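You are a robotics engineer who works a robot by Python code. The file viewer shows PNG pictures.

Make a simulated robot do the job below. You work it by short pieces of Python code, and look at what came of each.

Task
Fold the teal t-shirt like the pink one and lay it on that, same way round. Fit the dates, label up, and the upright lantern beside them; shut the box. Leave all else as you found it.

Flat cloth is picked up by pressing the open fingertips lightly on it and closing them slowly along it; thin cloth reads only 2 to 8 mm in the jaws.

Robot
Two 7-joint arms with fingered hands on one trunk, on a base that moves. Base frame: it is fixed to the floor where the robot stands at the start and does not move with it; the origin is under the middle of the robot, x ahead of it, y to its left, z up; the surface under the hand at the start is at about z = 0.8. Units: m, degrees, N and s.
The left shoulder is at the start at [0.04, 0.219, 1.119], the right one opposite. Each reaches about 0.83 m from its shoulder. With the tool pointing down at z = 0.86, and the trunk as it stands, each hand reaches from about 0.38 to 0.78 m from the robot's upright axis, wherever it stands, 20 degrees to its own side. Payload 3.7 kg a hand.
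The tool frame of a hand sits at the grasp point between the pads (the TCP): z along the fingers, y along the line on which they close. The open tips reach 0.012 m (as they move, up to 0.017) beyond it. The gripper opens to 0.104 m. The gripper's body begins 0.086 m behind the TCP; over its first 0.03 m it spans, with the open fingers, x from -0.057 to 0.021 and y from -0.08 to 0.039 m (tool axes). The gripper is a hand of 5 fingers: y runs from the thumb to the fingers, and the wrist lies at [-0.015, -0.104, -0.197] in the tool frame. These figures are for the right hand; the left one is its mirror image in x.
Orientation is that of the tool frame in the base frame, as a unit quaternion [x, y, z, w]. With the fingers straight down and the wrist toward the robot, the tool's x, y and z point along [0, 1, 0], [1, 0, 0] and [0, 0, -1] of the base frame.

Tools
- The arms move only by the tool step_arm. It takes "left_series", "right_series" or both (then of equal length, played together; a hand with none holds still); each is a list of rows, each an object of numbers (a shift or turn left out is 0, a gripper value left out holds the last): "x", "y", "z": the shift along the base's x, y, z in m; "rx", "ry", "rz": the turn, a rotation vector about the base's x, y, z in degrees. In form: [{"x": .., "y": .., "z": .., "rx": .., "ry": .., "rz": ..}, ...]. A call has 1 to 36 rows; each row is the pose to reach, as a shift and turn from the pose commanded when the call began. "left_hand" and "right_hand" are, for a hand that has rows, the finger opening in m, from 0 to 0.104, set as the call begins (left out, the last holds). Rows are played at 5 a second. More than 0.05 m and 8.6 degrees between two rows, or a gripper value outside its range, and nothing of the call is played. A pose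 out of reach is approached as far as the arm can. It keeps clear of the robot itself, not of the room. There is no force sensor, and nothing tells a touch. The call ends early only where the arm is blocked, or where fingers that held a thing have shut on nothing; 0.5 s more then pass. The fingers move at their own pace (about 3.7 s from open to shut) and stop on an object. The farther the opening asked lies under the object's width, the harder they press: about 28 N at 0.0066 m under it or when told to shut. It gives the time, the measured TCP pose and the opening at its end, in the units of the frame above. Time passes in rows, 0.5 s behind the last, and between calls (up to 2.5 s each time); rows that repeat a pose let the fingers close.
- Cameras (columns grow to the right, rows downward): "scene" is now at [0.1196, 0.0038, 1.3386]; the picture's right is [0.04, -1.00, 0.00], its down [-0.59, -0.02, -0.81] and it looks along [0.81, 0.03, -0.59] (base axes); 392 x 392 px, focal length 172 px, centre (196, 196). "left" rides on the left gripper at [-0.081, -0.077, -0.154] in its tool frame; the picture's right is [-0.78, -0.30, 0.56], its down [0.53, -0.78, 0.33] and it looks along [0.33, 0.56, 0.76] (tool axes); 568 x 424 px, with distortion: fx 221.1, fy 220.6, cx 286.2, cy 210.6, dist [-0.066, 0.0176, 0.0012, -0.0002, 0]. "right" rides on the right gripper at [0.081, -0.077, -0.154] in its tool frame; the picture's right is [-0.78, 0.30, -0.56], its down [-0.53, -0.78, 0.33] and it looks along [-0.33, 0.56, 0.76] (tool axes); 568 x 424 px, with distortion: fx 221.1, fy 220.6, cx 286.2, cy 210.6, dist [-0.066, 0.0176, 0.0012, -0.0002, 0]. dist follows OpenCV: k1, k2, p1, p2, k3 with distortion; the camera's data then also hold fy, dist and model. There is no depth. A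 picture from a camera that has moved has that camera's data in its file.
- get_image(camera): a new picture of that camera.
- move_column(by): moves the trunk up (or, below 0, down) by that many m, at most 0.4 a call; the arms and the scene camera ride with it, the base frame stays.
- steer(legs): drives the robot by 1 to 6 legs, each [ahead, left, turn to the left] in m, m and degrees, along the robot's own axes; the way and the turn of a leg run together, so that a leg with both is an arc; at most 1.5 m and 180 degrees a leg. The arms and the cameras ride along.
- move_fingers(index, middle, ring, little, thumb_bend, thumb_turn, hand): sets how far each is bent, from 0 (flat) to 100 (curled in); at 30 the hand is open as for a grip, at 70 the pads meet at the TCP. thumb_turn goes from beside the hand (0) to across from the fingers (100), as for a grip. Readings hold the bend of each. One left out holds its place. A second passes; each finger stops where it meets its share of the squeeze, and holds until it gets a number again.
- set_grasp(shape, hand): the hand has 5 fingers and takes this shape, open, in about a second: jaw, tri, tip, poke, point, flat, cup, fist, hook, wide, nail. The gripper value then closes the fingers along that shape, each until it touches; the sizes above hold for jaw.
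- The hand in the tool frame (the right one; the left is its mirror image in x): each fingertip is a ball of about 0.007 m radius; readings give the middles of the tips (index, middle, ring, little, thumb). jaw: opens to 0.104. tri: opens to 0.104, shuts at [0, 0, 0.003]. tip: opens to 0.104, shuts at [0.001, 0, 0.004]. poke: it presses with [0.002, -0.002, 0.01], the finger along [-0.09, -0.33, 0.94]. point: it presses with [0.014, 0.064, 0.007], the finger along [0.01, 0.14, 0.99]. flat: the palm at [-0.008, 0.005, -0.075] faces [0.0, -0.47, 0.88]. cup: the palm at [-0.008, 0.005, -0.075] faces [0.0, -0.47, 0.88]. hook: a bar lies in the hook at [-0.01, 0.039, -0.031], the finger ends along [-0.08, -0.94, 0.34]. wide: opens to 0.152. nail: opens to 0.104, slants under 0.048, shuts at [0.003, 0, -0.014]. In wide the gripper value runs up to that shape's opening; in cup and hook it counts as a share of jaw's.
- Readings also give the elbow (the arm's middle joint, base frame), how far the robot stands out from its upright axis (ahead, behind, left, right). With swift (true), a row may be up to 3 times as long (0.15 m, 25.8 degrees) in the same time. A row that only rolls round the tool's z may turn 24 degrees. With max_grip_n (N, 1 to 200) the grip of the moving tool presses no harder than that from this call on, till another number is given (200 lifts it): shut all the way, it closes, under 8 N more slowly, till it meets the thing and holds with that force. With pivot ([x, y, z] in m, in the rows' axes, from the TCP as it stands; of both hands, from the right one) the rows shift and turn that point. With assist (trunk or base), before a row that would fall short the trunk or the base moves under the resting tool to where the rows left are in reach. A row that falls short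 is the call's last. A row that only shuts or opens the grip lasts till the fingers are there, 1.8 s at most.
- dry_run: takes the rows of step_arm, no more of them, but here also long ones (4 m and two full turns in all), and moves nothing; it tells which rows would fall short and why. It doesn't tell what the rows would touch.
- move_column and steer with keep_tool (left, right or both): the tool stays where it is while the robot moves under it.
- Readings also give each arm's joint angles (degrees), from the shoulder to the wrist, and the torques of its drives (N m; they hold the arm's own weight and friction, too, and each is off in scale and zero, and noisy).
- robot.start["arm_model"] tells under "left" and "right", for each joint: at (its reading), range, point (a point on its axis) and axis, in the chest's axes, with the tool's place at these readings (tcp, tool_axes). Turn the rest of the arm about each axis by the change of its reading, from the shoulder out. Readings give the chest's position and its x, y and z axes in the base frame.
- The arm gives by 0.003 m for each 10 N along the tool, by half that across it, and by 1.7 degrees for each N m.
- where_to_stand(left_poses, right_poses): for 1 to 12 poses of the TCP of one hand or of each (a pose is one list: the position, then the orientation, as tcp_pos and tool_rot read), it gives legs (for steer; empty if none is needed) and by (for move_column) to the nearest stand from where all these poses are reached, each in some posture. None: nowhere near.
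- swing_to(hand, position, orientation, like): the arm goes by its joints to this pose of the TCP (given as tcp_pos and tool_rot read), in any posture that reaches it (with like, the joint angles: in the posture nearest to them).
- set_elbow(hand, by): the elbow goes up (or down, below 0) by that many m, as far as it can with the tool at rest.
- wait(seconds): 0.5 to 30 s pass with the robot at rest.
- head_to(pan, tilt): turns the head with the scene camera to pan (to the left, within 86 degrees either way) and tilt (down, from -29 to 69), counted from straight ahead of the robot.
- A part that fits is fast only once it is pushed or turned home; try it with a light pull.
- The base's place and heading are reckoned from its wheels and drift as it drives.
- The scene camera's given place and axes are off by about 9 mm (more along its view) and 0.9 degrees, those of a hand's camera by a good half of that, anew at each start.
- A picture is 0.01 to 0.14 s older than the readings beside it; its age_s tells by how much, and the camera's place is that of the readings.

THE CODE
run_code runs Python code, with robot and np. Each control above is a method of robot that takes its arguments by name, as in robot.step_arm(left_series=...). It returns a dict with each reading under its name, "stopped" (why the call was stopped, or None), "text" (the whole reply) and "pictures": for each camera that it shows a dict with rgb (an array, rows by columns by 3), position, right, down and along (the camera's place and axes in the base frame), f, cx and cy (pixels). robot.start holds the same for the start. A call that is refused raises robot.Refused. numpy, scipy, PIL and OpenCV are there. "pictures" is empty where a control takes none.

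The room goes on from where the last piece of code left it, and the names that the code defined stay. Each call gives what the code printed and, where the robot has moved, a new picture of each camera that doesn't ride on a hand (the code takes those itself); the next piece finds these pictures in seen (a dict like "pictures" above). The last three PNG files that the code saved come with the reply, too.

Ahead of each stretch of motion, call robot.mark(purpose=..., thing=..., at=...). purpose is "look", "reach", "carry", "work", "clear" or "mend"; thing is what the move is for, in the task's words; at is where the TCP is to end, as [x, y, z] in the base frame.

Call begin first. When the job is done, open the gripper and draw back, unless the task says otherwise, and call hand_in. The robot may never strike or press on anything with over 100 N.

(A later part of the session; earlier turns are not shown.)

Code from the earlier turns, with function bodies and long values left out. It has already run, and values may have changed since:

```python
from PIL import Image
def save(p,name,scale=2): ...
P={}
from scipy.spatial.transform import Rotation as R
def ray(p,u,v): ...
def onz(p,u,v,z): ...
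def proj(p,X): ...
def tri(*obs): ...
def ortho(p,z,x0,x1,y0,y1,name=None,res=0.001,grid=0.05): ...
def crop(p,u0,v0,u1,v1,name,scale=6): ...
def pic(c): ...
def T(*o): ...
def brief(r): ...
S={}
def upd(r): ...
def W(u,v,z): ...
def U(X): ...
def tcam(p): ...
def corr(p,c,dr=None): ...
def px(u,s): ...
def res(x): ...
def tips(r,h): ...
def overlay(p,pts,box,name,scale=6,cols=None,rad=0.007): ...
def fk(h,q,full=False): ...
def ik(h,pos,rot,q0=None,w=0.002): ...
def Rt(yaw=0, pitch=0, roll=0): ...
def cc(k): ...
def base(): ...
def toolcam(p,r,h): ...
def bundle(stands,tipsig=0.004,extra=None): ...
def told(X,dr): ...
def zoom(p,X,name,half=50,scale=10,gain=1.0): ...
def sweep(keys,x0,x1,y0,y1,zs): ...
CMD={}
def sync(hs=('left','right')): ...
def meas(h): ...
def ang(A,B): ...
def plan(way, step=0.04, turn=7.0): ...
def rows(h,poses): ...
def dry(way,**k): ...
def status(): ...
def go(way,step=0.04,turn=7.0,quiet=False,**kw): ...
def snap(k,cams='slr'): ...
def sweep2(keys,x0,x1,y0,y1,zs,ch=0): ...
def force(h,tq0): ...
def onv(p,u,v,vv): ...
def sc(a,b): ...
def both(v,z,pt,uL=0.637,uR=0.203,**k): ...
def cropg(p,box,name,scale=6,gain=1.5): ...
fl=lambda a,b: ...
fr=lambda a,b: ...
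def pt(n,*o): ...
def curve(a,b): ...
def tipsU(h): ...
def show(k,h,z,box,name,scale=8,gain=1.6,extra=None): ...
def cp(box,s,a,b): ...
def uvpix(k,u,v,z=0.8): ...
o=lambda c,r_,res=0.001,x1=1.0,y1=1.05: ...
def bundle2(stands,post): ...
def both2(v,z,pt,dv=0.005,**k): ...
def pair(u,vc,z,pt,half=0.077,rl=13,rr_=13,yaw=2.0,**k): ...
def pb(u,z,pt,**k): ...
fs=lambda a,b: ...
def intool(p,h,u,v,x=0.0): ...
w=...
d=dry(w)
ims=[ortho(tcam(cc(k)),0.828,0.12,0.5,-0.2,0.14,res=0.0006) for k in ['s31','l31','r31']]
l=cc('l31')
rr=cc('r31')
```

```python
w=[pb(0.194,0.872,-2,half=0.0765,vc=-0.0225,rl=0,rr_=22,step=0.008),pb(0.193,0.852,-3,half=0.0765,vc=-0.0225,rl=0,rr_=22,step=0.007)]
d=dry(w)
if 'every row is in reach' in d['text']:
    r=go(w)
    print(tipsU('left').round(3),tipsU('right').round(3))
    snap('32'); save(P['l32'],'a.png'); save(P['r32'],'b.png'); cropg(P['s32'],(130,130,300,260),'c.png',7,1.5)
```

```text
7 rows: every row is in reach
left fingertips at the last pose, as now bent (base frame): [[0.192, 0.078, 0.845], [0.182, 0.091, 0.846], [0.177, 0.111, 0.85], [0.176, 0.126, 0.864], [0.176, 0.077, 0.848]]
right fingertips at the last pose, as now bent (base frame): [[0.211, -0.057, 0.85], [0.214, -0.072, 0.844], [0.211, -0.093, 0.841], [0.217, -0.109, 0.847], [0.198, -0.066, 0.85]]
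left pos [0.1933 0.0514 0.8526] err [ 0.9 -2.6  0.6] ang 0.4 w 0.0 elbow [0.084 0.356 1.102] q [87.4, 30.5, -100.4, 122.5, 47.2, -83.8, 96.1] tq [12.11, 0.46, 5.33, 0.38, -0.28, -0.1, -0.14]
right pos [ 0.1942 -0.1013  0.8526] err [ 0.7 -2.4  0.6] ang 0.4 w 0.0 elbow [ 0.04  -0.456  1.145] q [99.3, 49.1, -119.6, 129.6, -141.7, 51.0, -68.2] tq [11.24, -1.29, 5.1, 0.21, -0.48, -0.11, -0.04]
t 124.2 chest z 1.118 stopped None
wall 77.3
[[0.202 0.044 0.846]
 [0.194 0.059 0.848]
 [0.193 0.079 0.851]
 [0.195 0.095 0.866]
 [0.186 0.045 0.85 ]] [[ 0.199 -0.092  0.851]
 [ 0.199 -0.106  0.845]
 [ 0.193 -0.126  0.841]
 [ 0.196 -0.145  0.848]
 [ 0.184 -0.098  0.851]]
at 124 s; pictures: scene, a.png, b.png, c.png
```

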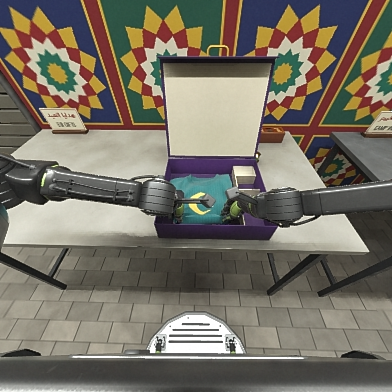

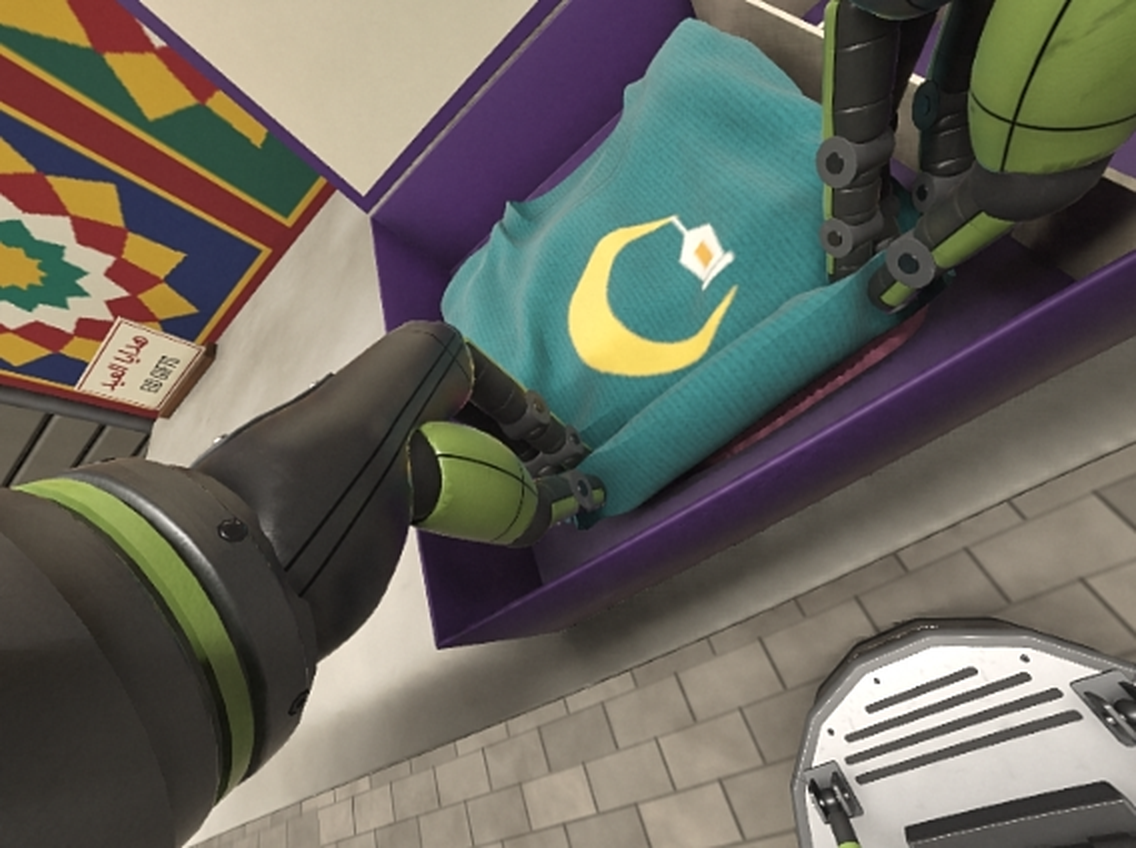

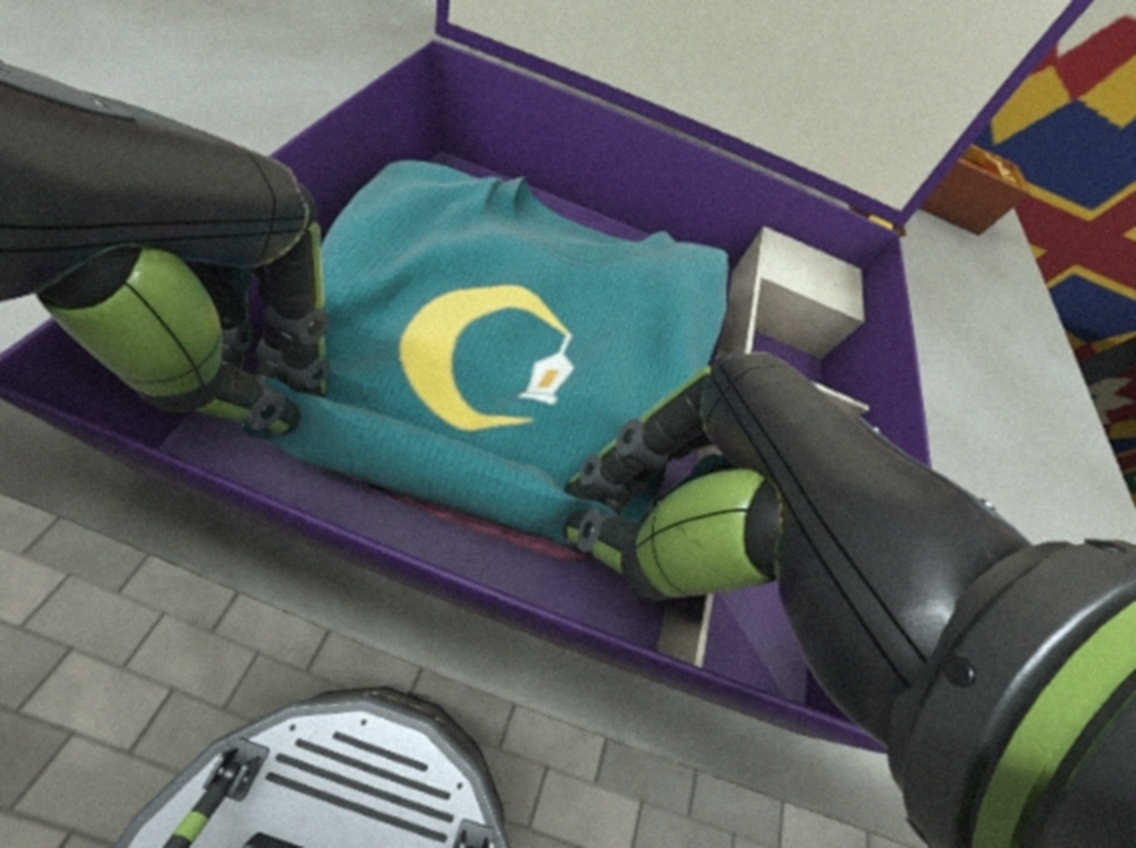

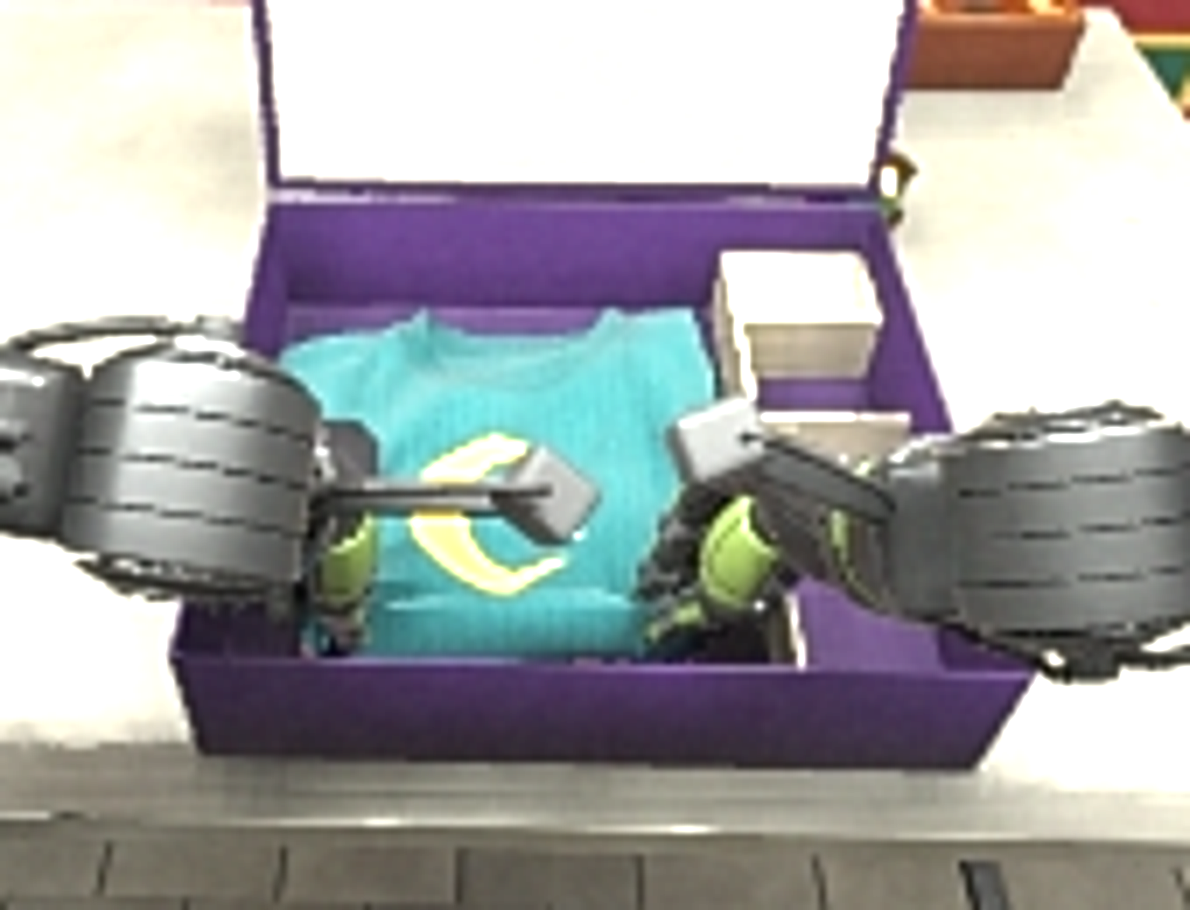

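```python
robot.mark(purpose='clear',thing='teal t-shirt',at=list(W(0.3,0.11,1.0)))
w=[pb(0.193,0.852,-3,half=0.0765,vc=-0.0225,rl=0,rr_=22,n=4),pb(0.192,0.87,-3,half=0.0765,vc=-0.0225,rl=0,rr_=22,n=3),pb(0.192,0.915,-3,half=0.078,vc=-0.0225,rl=0,rr_=22,step=0.015),
   {'left':([0.30,0.13,1.0],Rt(0,0,0)),'right':([0.28,-0.2,1.0],Rt(0,0,5)),'step':0.03}]
r=go(w,left_hand=0.024,right_hand=0.024)
snap('33'); save(P['l33'],'a.png'); save(P['r33'],'b.png')
ims=[ortho(tcam(cc(k)),0.832,0.12,0.5,-0.2,0.14,res=0.0006) for k in ['s33','l33','r33']]
Image.fromarray(np.hstack([np.asarray(i) for i in ims])).save('c.png')
```

```text
left pos [0.3011 0.1276 0.9992] err [ 1.1 -2.4 -0.8] ang 0.2 w 0.0244 elbow [0.053 0.398 1.167] q [100.6, 39.5, -88.9, 105.2, 66.3, -79.8, 66.3] tq [14.42, -1.22, 7.09, -0.63, -0.59, 0.46, -0.05]
right pos [ 0.2808 -0.201   0.9992] err [ 0.8 -1.  -0.8] ang 0.3 w 0.0221 elbow [-1.000e-03 -4.660e-01  1.233e+00] q [125.3, 51.6, -119.3, 114.0, -103.3, 59.6, -110.1] tq [11.94, -4.23, 6.24, -2.21, -0.67, -0.51, 0.05]
t 129.6 chest z 1.1189 stopped None
wall 70.3
at 130 s; pictures: scene, a.png, b.png, c.png
```

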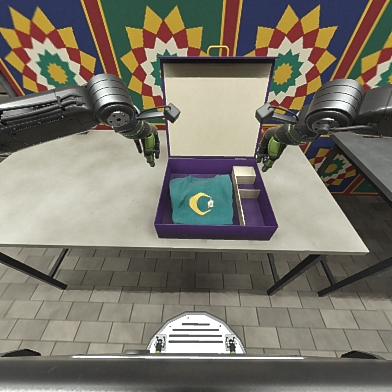

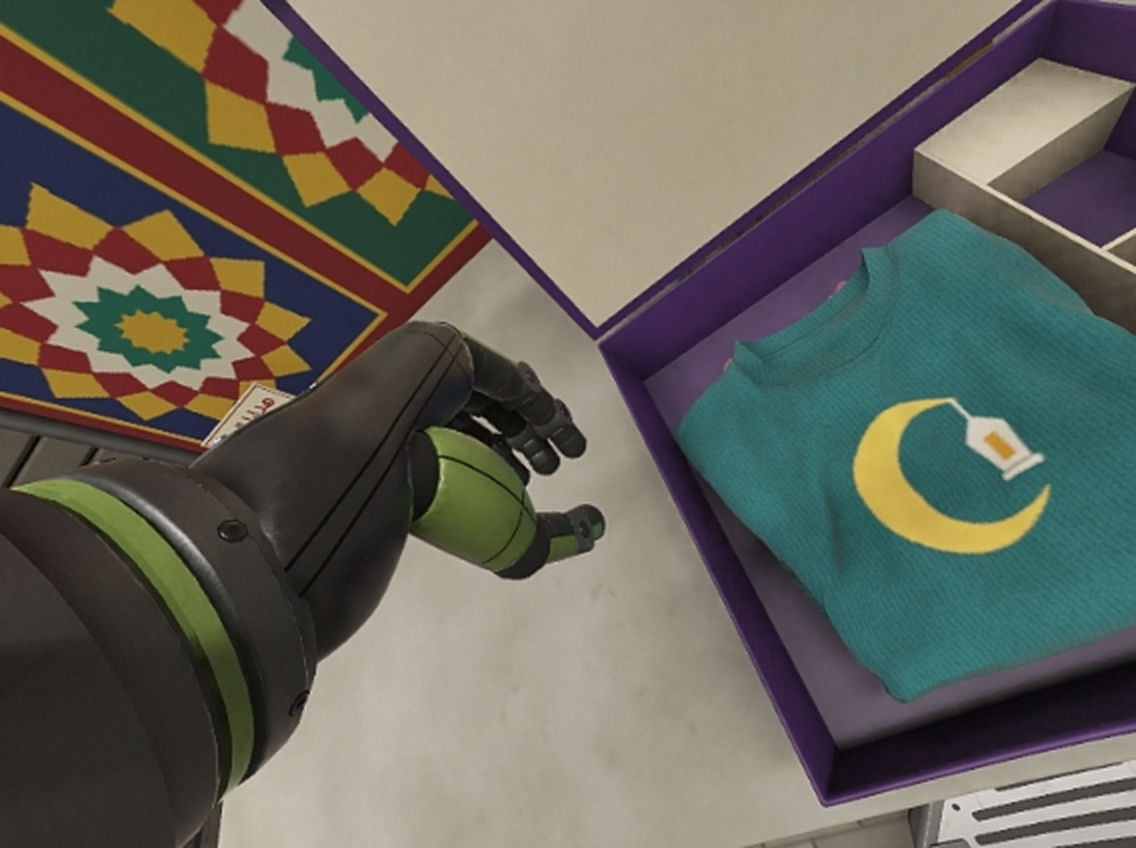

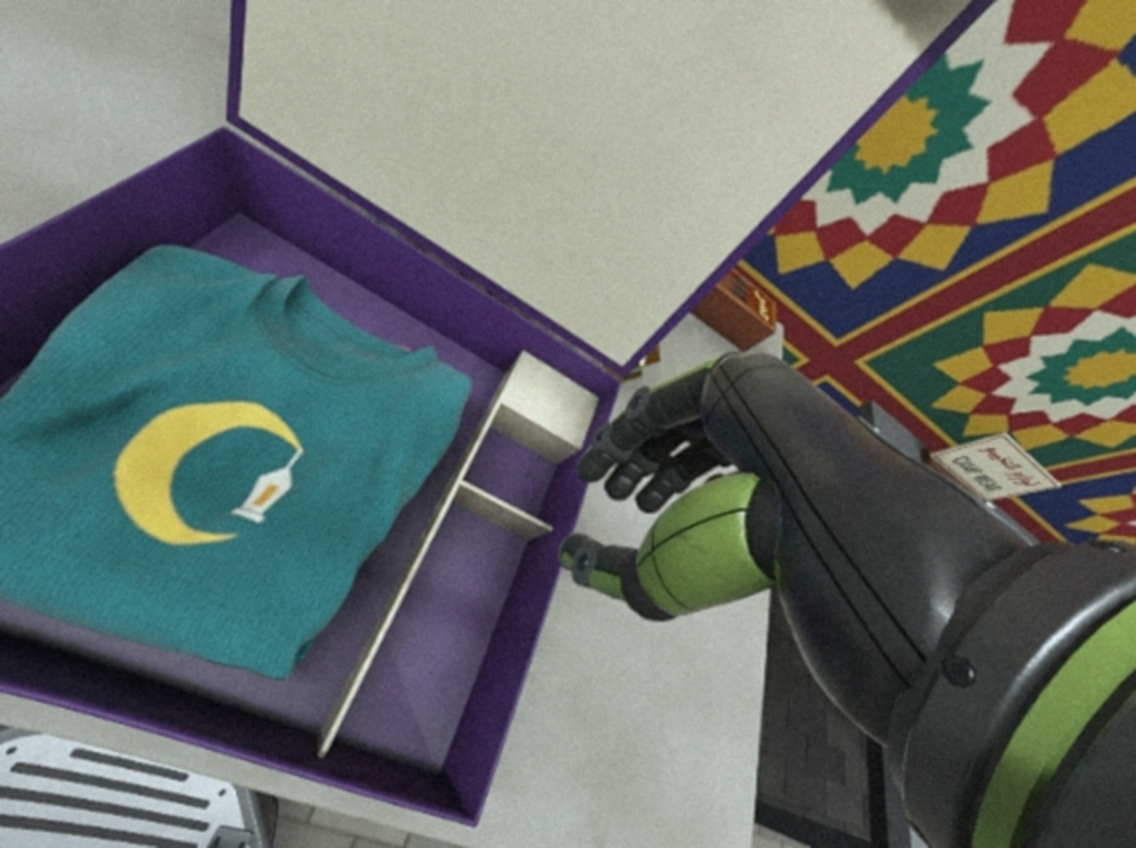

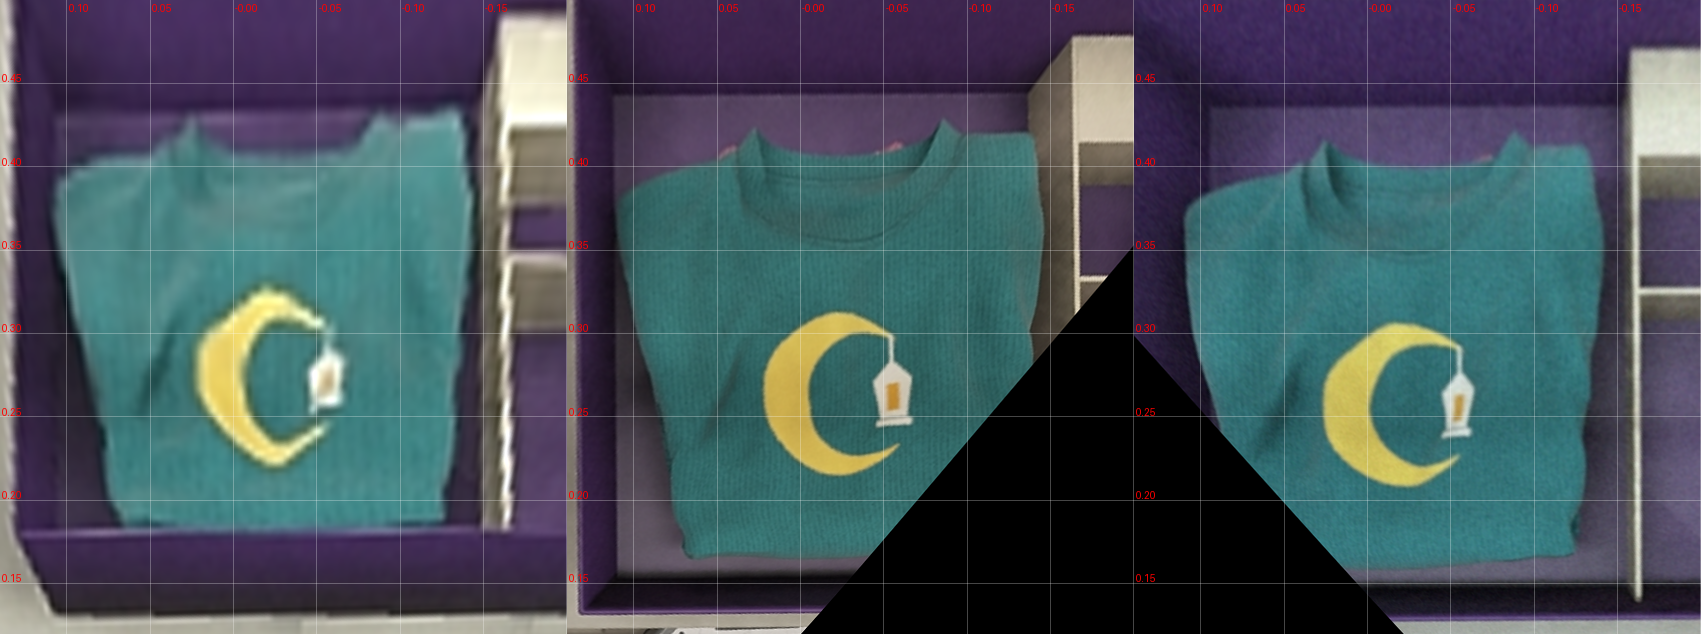

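```python
def flatR(sg,lean=0,fwd=20):
    # sg=+1 left hand, -1 right hand; palm faces the shirt; lean>0: wrist leans inward; fwd: fingers point forward
    f=np.array([0,0,-1.0]); n=np.array([0,-sg,0.0])
    y=0.883*f-0.469*n; z=0.469*f+0.883*n; M=np.stack([np.cross(y,z),y,z],1)
    return R.from_euler('x',sg*lean,degrees=True).as_matrix()@R.from_euler('y',-fwd,degrees=True).as_matrix()@M
b=base(); Q=R.from_euler('z',b[2],degrees=True).as_matrix()
def tochest(p,r_): return Q.T@(np.array(p)-np.array([b[0],b[1],S['chest position'][2]])),Q.T@r_
for fwd in(10,20,30):
  for h,sg,v in(('left',1,0.098),('right',-1,-0.137)):
    Rm=flatR(sg,5,fwd); tip=np.array([sg*0.005,0.106,-0.02])
    q,e,a=ik(h,*tochest(np.array([0.37,v,0.82])-Rm@tip,Rm),S[h+'_joint angles'])
    print(fwd,h,q.round(0),round(e,4),round(a,1),round(ang(Rm,CMD[h][1])),'cam',(np.array([0.37,v,0.82])+Rm@(np.array([-sg*0.081,-0.077,-0.154])-tip)).round(3))
l=cc('l33');rr=cc('r33');s=cc('s33')
print('walls L cam',U(onz(l,598/2,342/2,0.886)).round(4),U(onz(l,822/2,806/2,0.886)).round(4),'floor',U(onz(l,643/2,381/2,0.804)).round(4),U(onz(l,839/2,749/2,0.804)).round(4))
print('divider R cam',U(onz(rr,461/2,483/2,0.854)).round(4),U(onz(rr,321/2,755/2,0.854)).round(4),U(onz(rr,522/2,352/2,0.854)).round(4))
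pt('cross',(l,1101/2,248/2),(rr,461/2,483/2)); pt('kBL',(l,915/2,149/2),(rr,522/2,352/2))
pt('shoulder R',(l,940/2,209/2),(rr,471/2,381/2)); pt('shoulder L',(l,677/2,436/2),(rr,152/2,248/2)); pt('lantern top',(l,951/2,398/2),(rr,302/2,451/2)); pt('moon tip',(l,1051/2,484/2),(rr,236/2,536/2))
```

```text
10 left [ 81.  24. -80.  72.  88. -72. 131.] 0.0 0.0 98 cam [0.416 0.11  1.058]
10 right [  99.   28. -112.   76.  -68.   55.  -51.] 0.0 0.0 96 cam [ 0.416 -0.149  1.058]
20 left [ 77.  30. -79.  86.  76. -66. 138.] 0.0 0.0 94 cam [0.374 0.109 1.062]
20 right [ 101.   33. -115.   89.  -84.   44.  -40.] 0.0 0.0 91 cam [ 0.374 -0.148  1.062]
30 left [ 70.  34. -75.  97.  61. -62. 143.] 0.0 0.0 91 cam [0.332 0.11  1.059]
30 right [  93.   39. -107.   99. -109.   43.  -27.] 0.0 0.0 88 cam [ 0.332 -0.149  1.059]
walls L cam [0.4641 0.1187 0.886 ] [0.145  0.1182 0.886 ] floor [0.462  0.1178 0.804 ] [0.1489 0.1154 0.804 ]
divider R cam [ 0.3164 -0.1616  0.854 ] [ 0.1441 -0.1602  0.854 ] [ 0.4499 -0.1565  0.854 ]
cross [ 0.3277 -0.164   0.8357] [0.0042, 0.0042]
kBL [ 0.4677 -0.1585  0.8373] [0.0035, 0.0035]
shoulder R [ 0.4079 -0.1315  0.842 ] [0.0034, 0.0034]
shoulder L [0.3716 0.1074 0.8355] [0.0034, 0.0034]
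lantern top [ 0.2958 -0.0558  0.8282] [0.0036, 0.0036]
moon tip [ 0.2292 -0.0573  0.8398] [0.0034, 0.0034]
at 130 s; pictures: none, as the robot has not moved
```

```python
robot.mark(purpose='reach',thing='teal t-shirt',at=list(W(0.34,0.07,0.92)))
r=upd(robot.set_grasp(shape='flat',hand='left')); r=upd(robot.set_grasp(shape='flat',hand='right'))
print(S['left_fingertips'],S['right_fingertips'],S['left_bend'],S['right_bend'])
for fwd in(0,10,20,30):
    Rm=flatR(1,5,fwd); X=np.array(S['left_fingertips'])@Rm.T; print(fwd,(X-X[1]).round(3).tolist())
snap('34','lr'); save(P['l34'],'a.png')
```

```text
[[-0.0105, 0.0965, -0.0247], [0.0108, 0.1055, -0.0204], [0.0331, 0.0985, -0.0241], [0.0553, 0.0751, -0.0374], [-0.0419, 0.0558, -0.0468]] [[0.0115, 0.0951, -0.0219], [-0.0117, 0.1003, -0.0118], [-0.0323, 0.0965, -0.0213], [-0.0542, 0.0691, -0.0301], [0.0439, 0.0538, -0.0464]] [0.0, 0.0, 0.0, 0.0, 32.0, 0.0] [1.0, 5.0, 2.0, 12.0, 33.0, 19.0]
0 [[0.021, -0.001, 0.01], [0.0, 0.0, 0.0], [-0.022, -0.001, 0.008], [-0.044, -0.002, 0.035], [0.053, -0.005, 0.056]]
10 [[0.019, -0.002, 0.013], [0.0, 0.0, 0.0], [-0.023, -0.0, 0.004], [-0.05, -0.002, 0.027], [0.042, -0.006, 0.064]]
20 [[0.017, -0.002, 0.017], [0.0, 0.0, 0.0], [-0.024, 0.0, -0.0], [-0.054, -0.001, 0.018], [0.03, -0.006, 0.071]]
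30 [[0.013, -0.002, 0.019], [0.0, 0.0, 0.0], [-0.023, 0.0, -0.004], [-0.056, 0.0, 0.008], [0.017, -0.007, 0.075]]
at 131 s; pictures: scene, a.png
```

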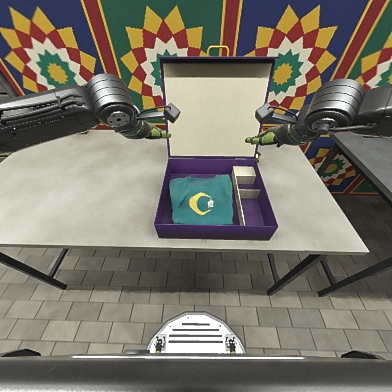

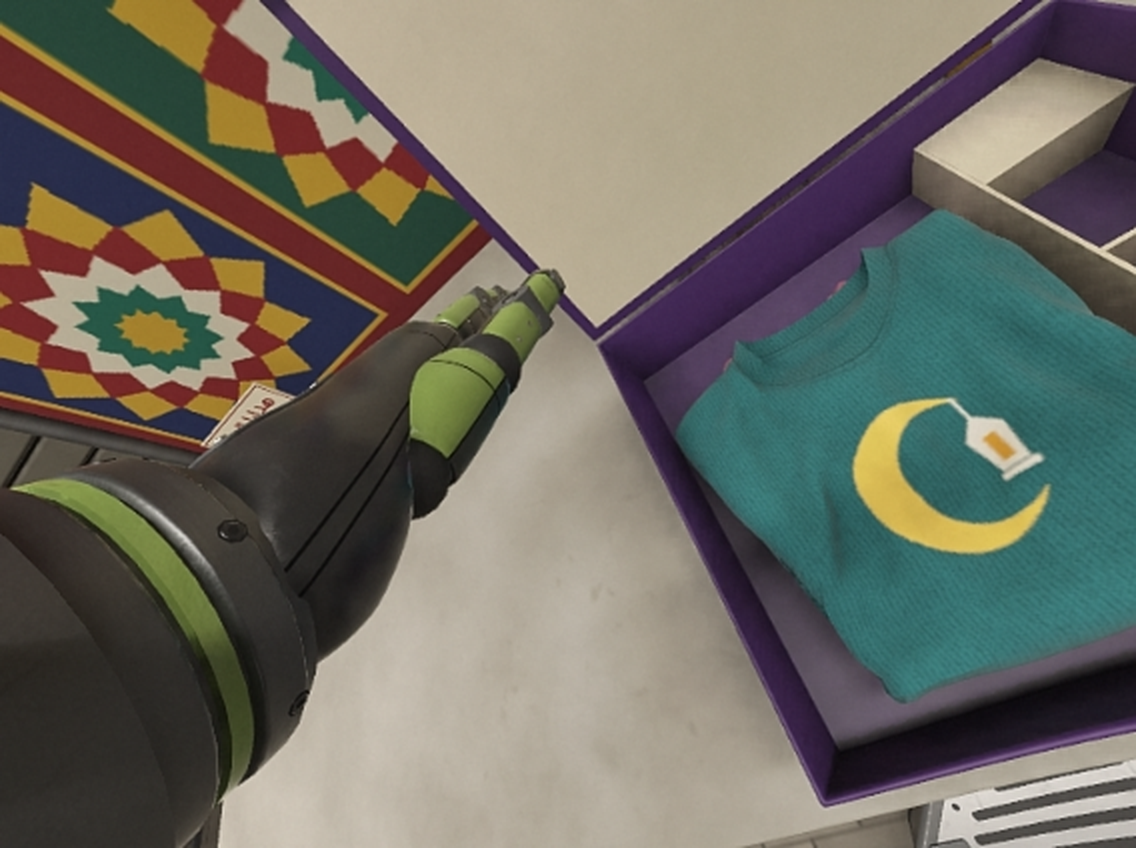

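```python
def flatpose(sg,tipp,lean=8,fwd=6):
    Rm=flatR(sg,lean,fwd); return (np.array(tipp)-Rm@np.array([sg*0.0108,0.1055,-0.0204]),Rm)
w=[{'left':flatpose(1,[0.36,0.10,0.935]),'right':flatpose(-1,[0.38,-0.139,0.935])},{'left':flatpose(1,[0.36,0.10,0.9]),'right':flatpose(-1,[0.38,-0.139,0.9]),'step':0.02}]
pl=plan(w,0.04,8.0)
for h in pl:
    X=np.array([p+r_@np.array([0,0.113,-0.02]) for p,r_ in pl[h]]); C=np.array([p+r_@np.array([(-0.081 if h=='left' else 0.081),-0.077,-0.154]) for p,r_ in pl[h]]); print(h,X.max(0).round(3),X.min(0).round(3),C.max(0).round(3),C.min(0).round(3))
d=dry(w,turn=8.0)
if 'every row is in reach' in d['text']:
    r=go(w,turn=8.0)
    print(tipsU('left').round(3),tipsU('right').round(3))
    snap('35'); show('l35','left',0.835,(150,60,400,300),'a.png',5); show('r35','right',0.835,(180,60,430,300),'b.png',5); cropg(P['s35'],(130,110,300,250),'c.png',7,1.5)
```

```text
left [0.423 0.147 1.015] [0.371 0.104 0.895] [0.428 0.1   1.192] [0.244 0.038 1.134]
right [ 0.416 -0.143  1.014] [ 0.391 -0.206  0.895] [ 0.448 -0.109  1.193] [ 0.227 -0.139  1.134]
15 rows: every row is in reach
left fingertips at the last pose, as now bent (base frame): [[0.36, 0.157, 0.912], [0.339, 0.156, 0.898], [0.317, 0.151, 0.905], [0.293, 0.145, 0.929], [0.387, 0.156, 0.96]]
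right fingertips at the last pose, as now bent (base frame): [[0.418, -0.067, 0.911], [0.397, -0.067, 0.9], [0.376, -0.075, 0.906], [0.35, -0.07, 0.93], [0.445, -0.058, 0.962]]
left pos [0.3627 0.0197 0.9731] err [ 0.7 -1.7 -0.9] ang 0.3 w 0.096 elbow [0.106 0.306 1.119] q [89.1, 20.6, -77.2, 67.0, 92.6, -85.2, 132.9] tq [17.84, -0.81, 6.35, 0.81, 0.09, 0.42, -0.07]
right pos [ 0.3832 -0.0621  0.9739] err [ 1.2 -1.7 -0.1] ang 0.3 w 0.0 elbow [ 0.108 -0.331  1.197] q [106.5, 22.5, -110.7, 64.1, -60.0, 69.6, -54.7] tq [18.01, -0.08, 5.48, -2.23, 0.09, -0.22, -0.04]
t 135.5 chest z 1.1186 stopped None
wall 3.5
[[0.381 0.096 0.911]
 [0.361 0.098 0.899]
 [0.338 0.098 0.905]
 [0.313 0.095 0.929]
 [0.407 0.089 0.96 ]] [[ 0.403 -0.139  0.912]
 [ 0.381 -0.14   0.899]
 [ 0.359 -0.136  0.907]
 [ 0.335 -0.138  0.929]
 [ 0.426 -0.132  0.961]]
at 136 s; pictures: scene, a.png, b.png, c.png
```

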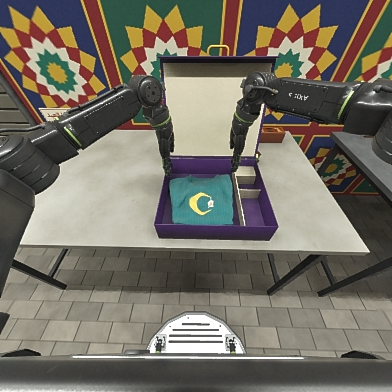

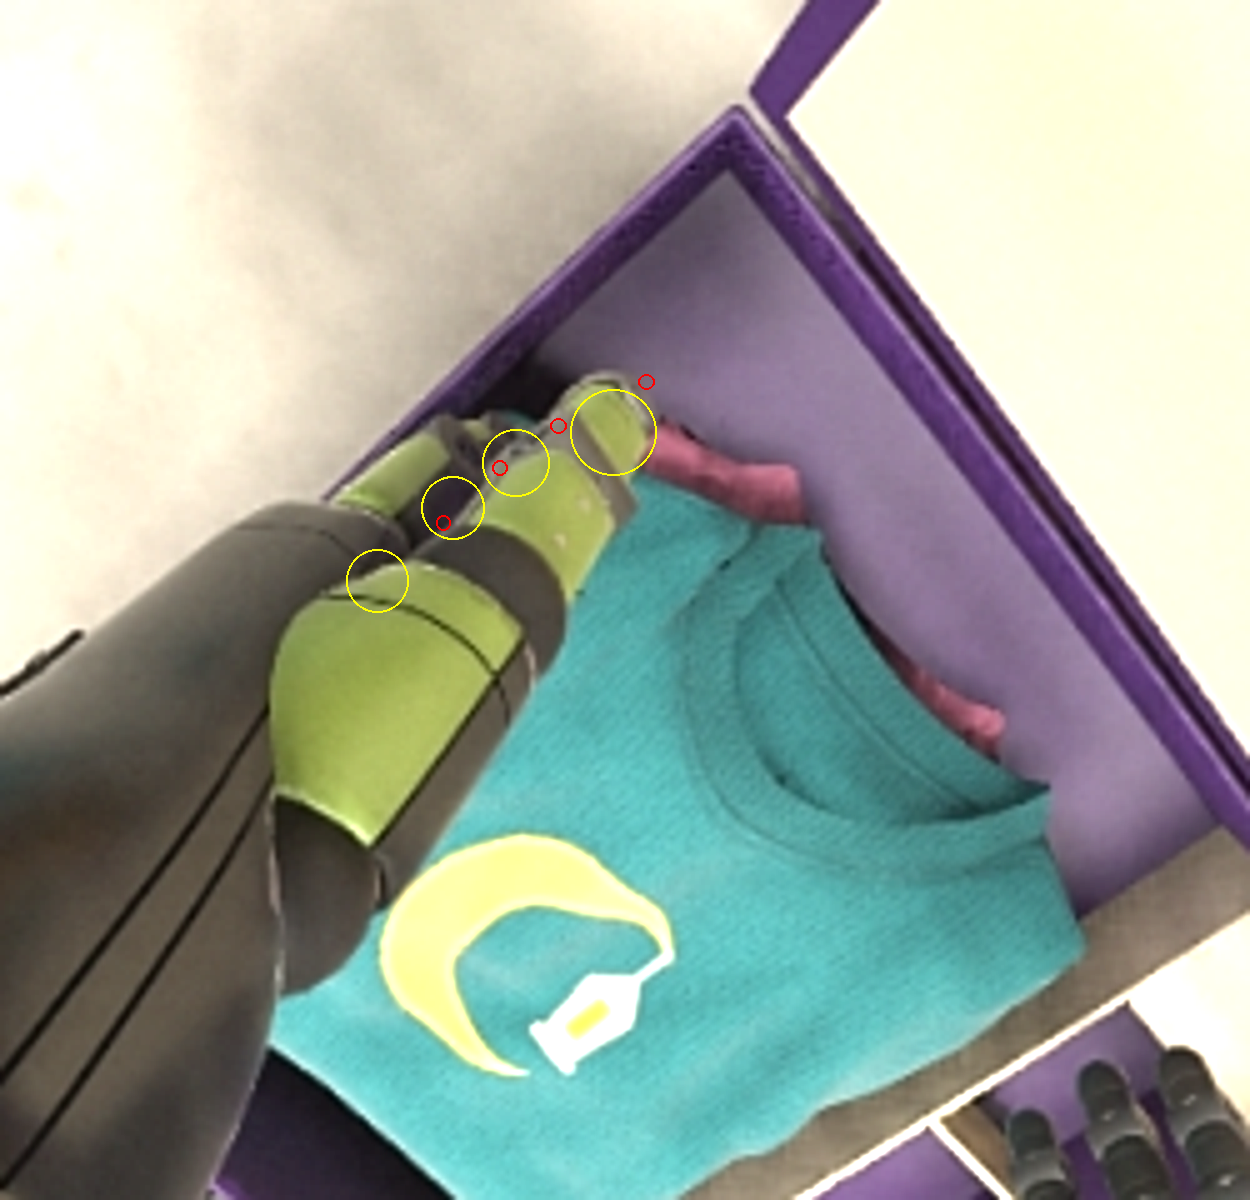

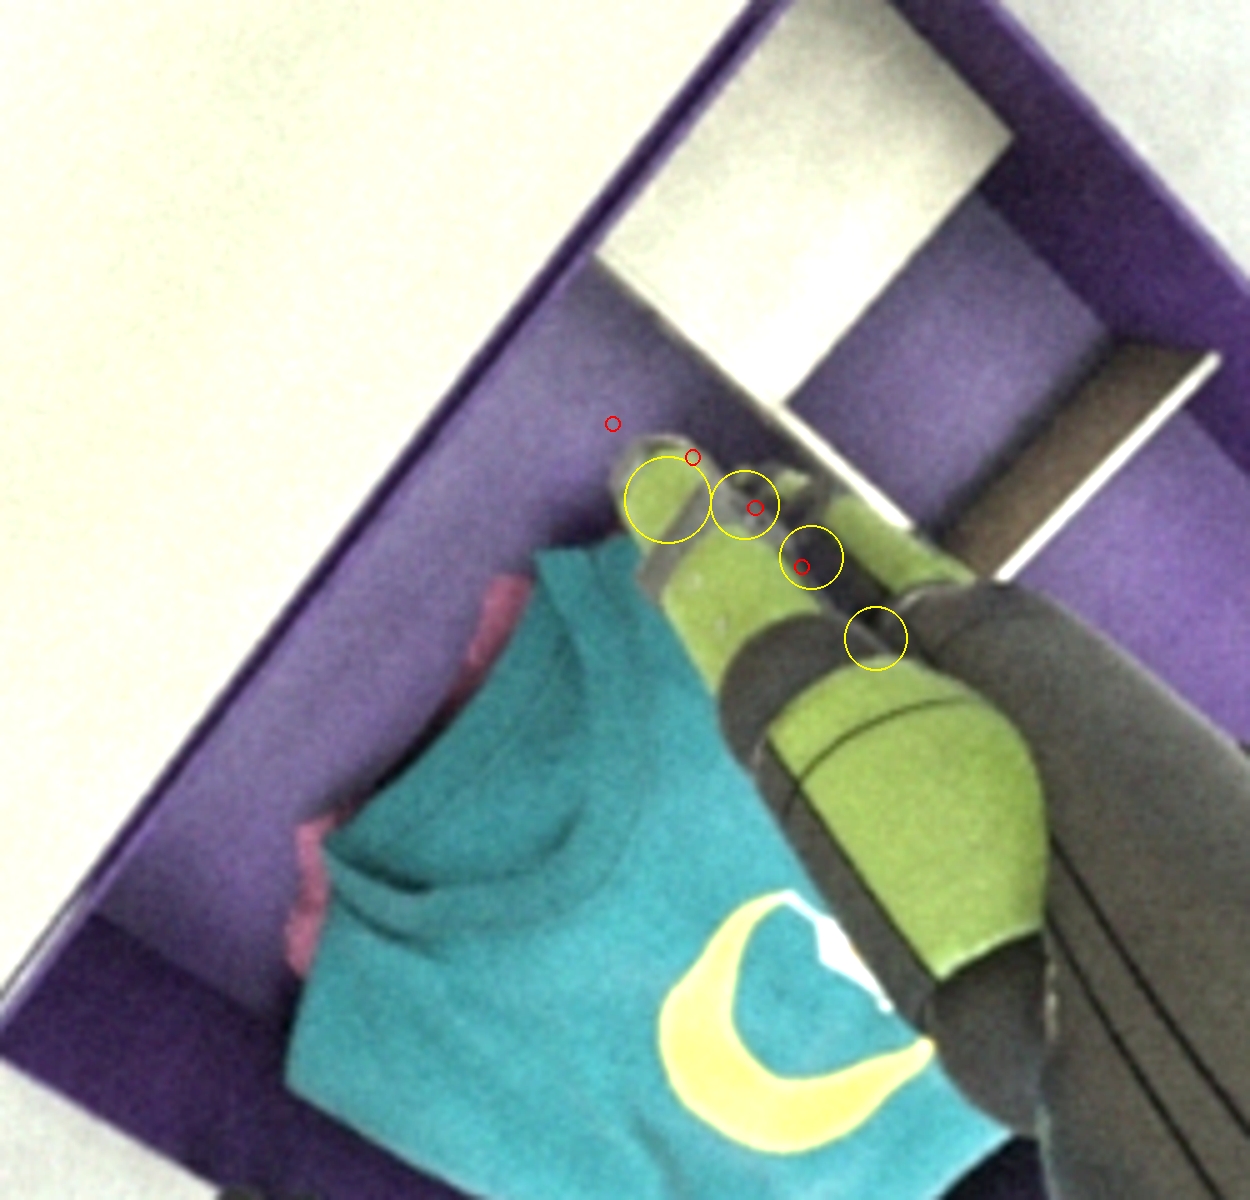

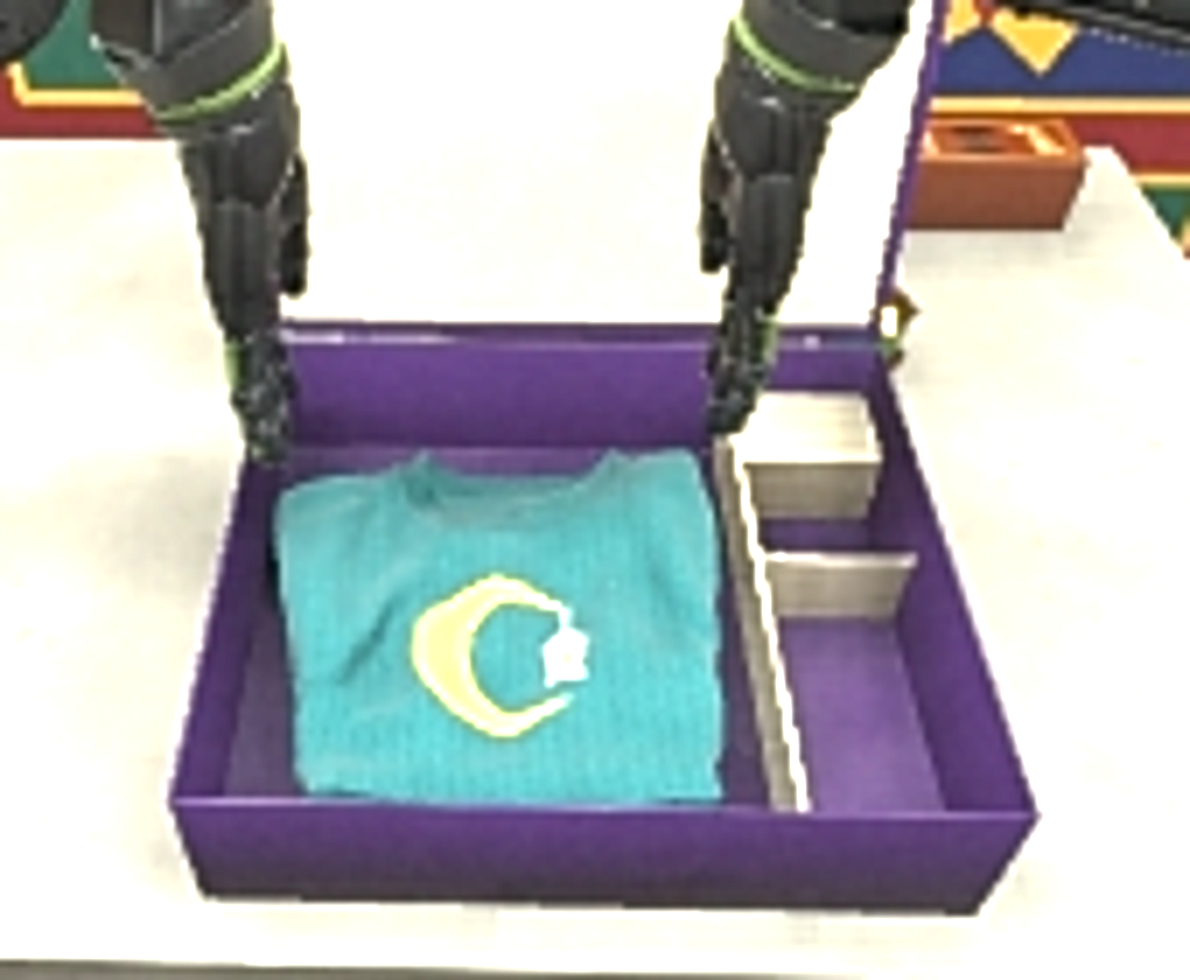

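```python
l=cc('l35');rr=cc('r35');s=cc('s35')
f=lambda a,b,z:U(onz(l,*cp((150,60),5,a,b),z)).round(4)
print('cam',U(l['position']).round(3),'wall top',f(737,106,0.886),f(326,495,0.886),'floor',f(728,168,0.804),f(545,338,0.804))
print('index back',f(480,415,0.925),f(440,416,0.945),f(340,495,0.975),'knuckle',f(290,502,0.995),f(230,520,1.01))
g=lambda a,b,z:U(onz(rr,*cp((180,60),5,a,b),z)).round(4)
print('cam',U(rr['position']).round(3),'divider',g(597,255,0.854),g(778,405,0.854),g(900,528,0.854))
print('index back',g(790,470,0.925),g(835,482,0.945),g(975,578,0.975))
def onu(p,u,v,uu):
    o,d=ray(tcam(p),u,v); return (o+d*(uu-o[0])/d[0]).round(4)
h_=lambda a,b,u:onu(s,*cp((130,110),7,a,b),u)
print('scene left back',h_(247,450,0.345),h_(230,400,0.33),h_(225,350,0.33),h_(205,270,0.335),'wall',U(onz(s,*cp((130,110),7,232,520),0.886)).round(4))
print('scene right back',h_(750,415,0.365),h_(772,370,0.35),h_(778,325,0.35),'div',U(onz(s,*cp((130,110),7,742,480),0.854)).round(4))
```

```text
cam [0.43  0.096 1.148] wall top [0.4621 0.1203 0.886 ] [0.3363 0.1201 0.886 ] floor [0.4601 0.1175 0.804 ] [0.3901 0.1172 0.804 ]
index back [0.3849 0.1073 0.925 ] [0.3834 0.1108 0.945 ] [0.37   0.1103 0.975 ] knuckle [0.3709 0.1125 0.995 ] [0.3693 0.1144 1.01  ]
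cam [ 0.461 -0.14   1.141] divider [ 0.4565 -0.1598  0.854 ] [ 0.3988 -0.1622  0.854 ] [ 0.3527 -0.1602  0.854 ]
index back [ 0.4042 -0.1494  0.925 ] [ 0.4019 -0.1521  0.945 ] [ 0.3839 -0.1538  0.975 ]
scene left back [0.345  0.1092 0.9036] [0.33   0.1089 0.9478] [0.33   0.1069 0.9768] [0.335  0.1106 1.0155] wall [0.3116 0.1143 0.886 ]
scene right back [ 0.365  -0.1475  0.9153] [ 0.35   -0.1493  0.9551] [ 0.35   -0.1473  0.9807] div [ 0.3835 -0.156   0.854 ]
at 136 s; pictures: none, as the robot has not moved
```

```python
robot.mark(purpose='work',thing='teal t-shirt',at=list(W(*flatpose(1,[0.36,0.10,0.82])[0])))
TQ={h:S[h+'_joint torques'] for h in('left','right')}
r=go([{'left':flatpose(1,[0.36,0.101,0.855]),'right':flatpose(-1,[0.38,-0.139,0.855]),'step':0.015},{'left':flatpose(1,[0.36,0.102,0.821]),'right':flatpose(-1,[0.38,-0.139,0.821]),'step':0.007}])
print([force(h,TQ[h]) for h in TQ]); print(S['left_bend'],S['right_bend'])
snap('36'); save(P['l36'],'a.png'); save(P['r36'],'b.png'); cropg(P['s36'],(130,130,300,250),'c.png',7,1.5)
```

```text
left pos [0.3632 0.0219 0.8942] err [ 1.2 -1.6 -0.8] ang 0.5 w 0.096 elbow [0.103 0.309 1.081] q [82.0, 21.2, -80.3, 67.5, 89.0, -77.8, 131.3] tq [16.27, -0.91, 5.84, 0.82, 0.17, 0.59, -0.14]
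right pos [ 0.3834 -0.0616  0.8942] err [ 1.4 -1.2 -0.8] ang 0.5 w 0.0 elbow [ 0.116 -0.329  1.159] q [99.0, 22.3, -112.9, 64.8, -63.4, 61.6, -55.2] tq [16.84, -0.94, 5.16, -1.47, 0.09, -0.37, 0.05]
t 137.9 chest z 1.1195 stopped None
wall 34.1
[array([-0.5,  0.8,  2.6]), array([-0.1, -1.7,  2.1])]
[0.0, 0.0, 0.0, 0.0, 70.0, 0.0] [0.0, 0.0, 0.0, 0.0, 70.0, 0.0]
at 138 s; pictures: scene, a.png, b.png, c.png
```

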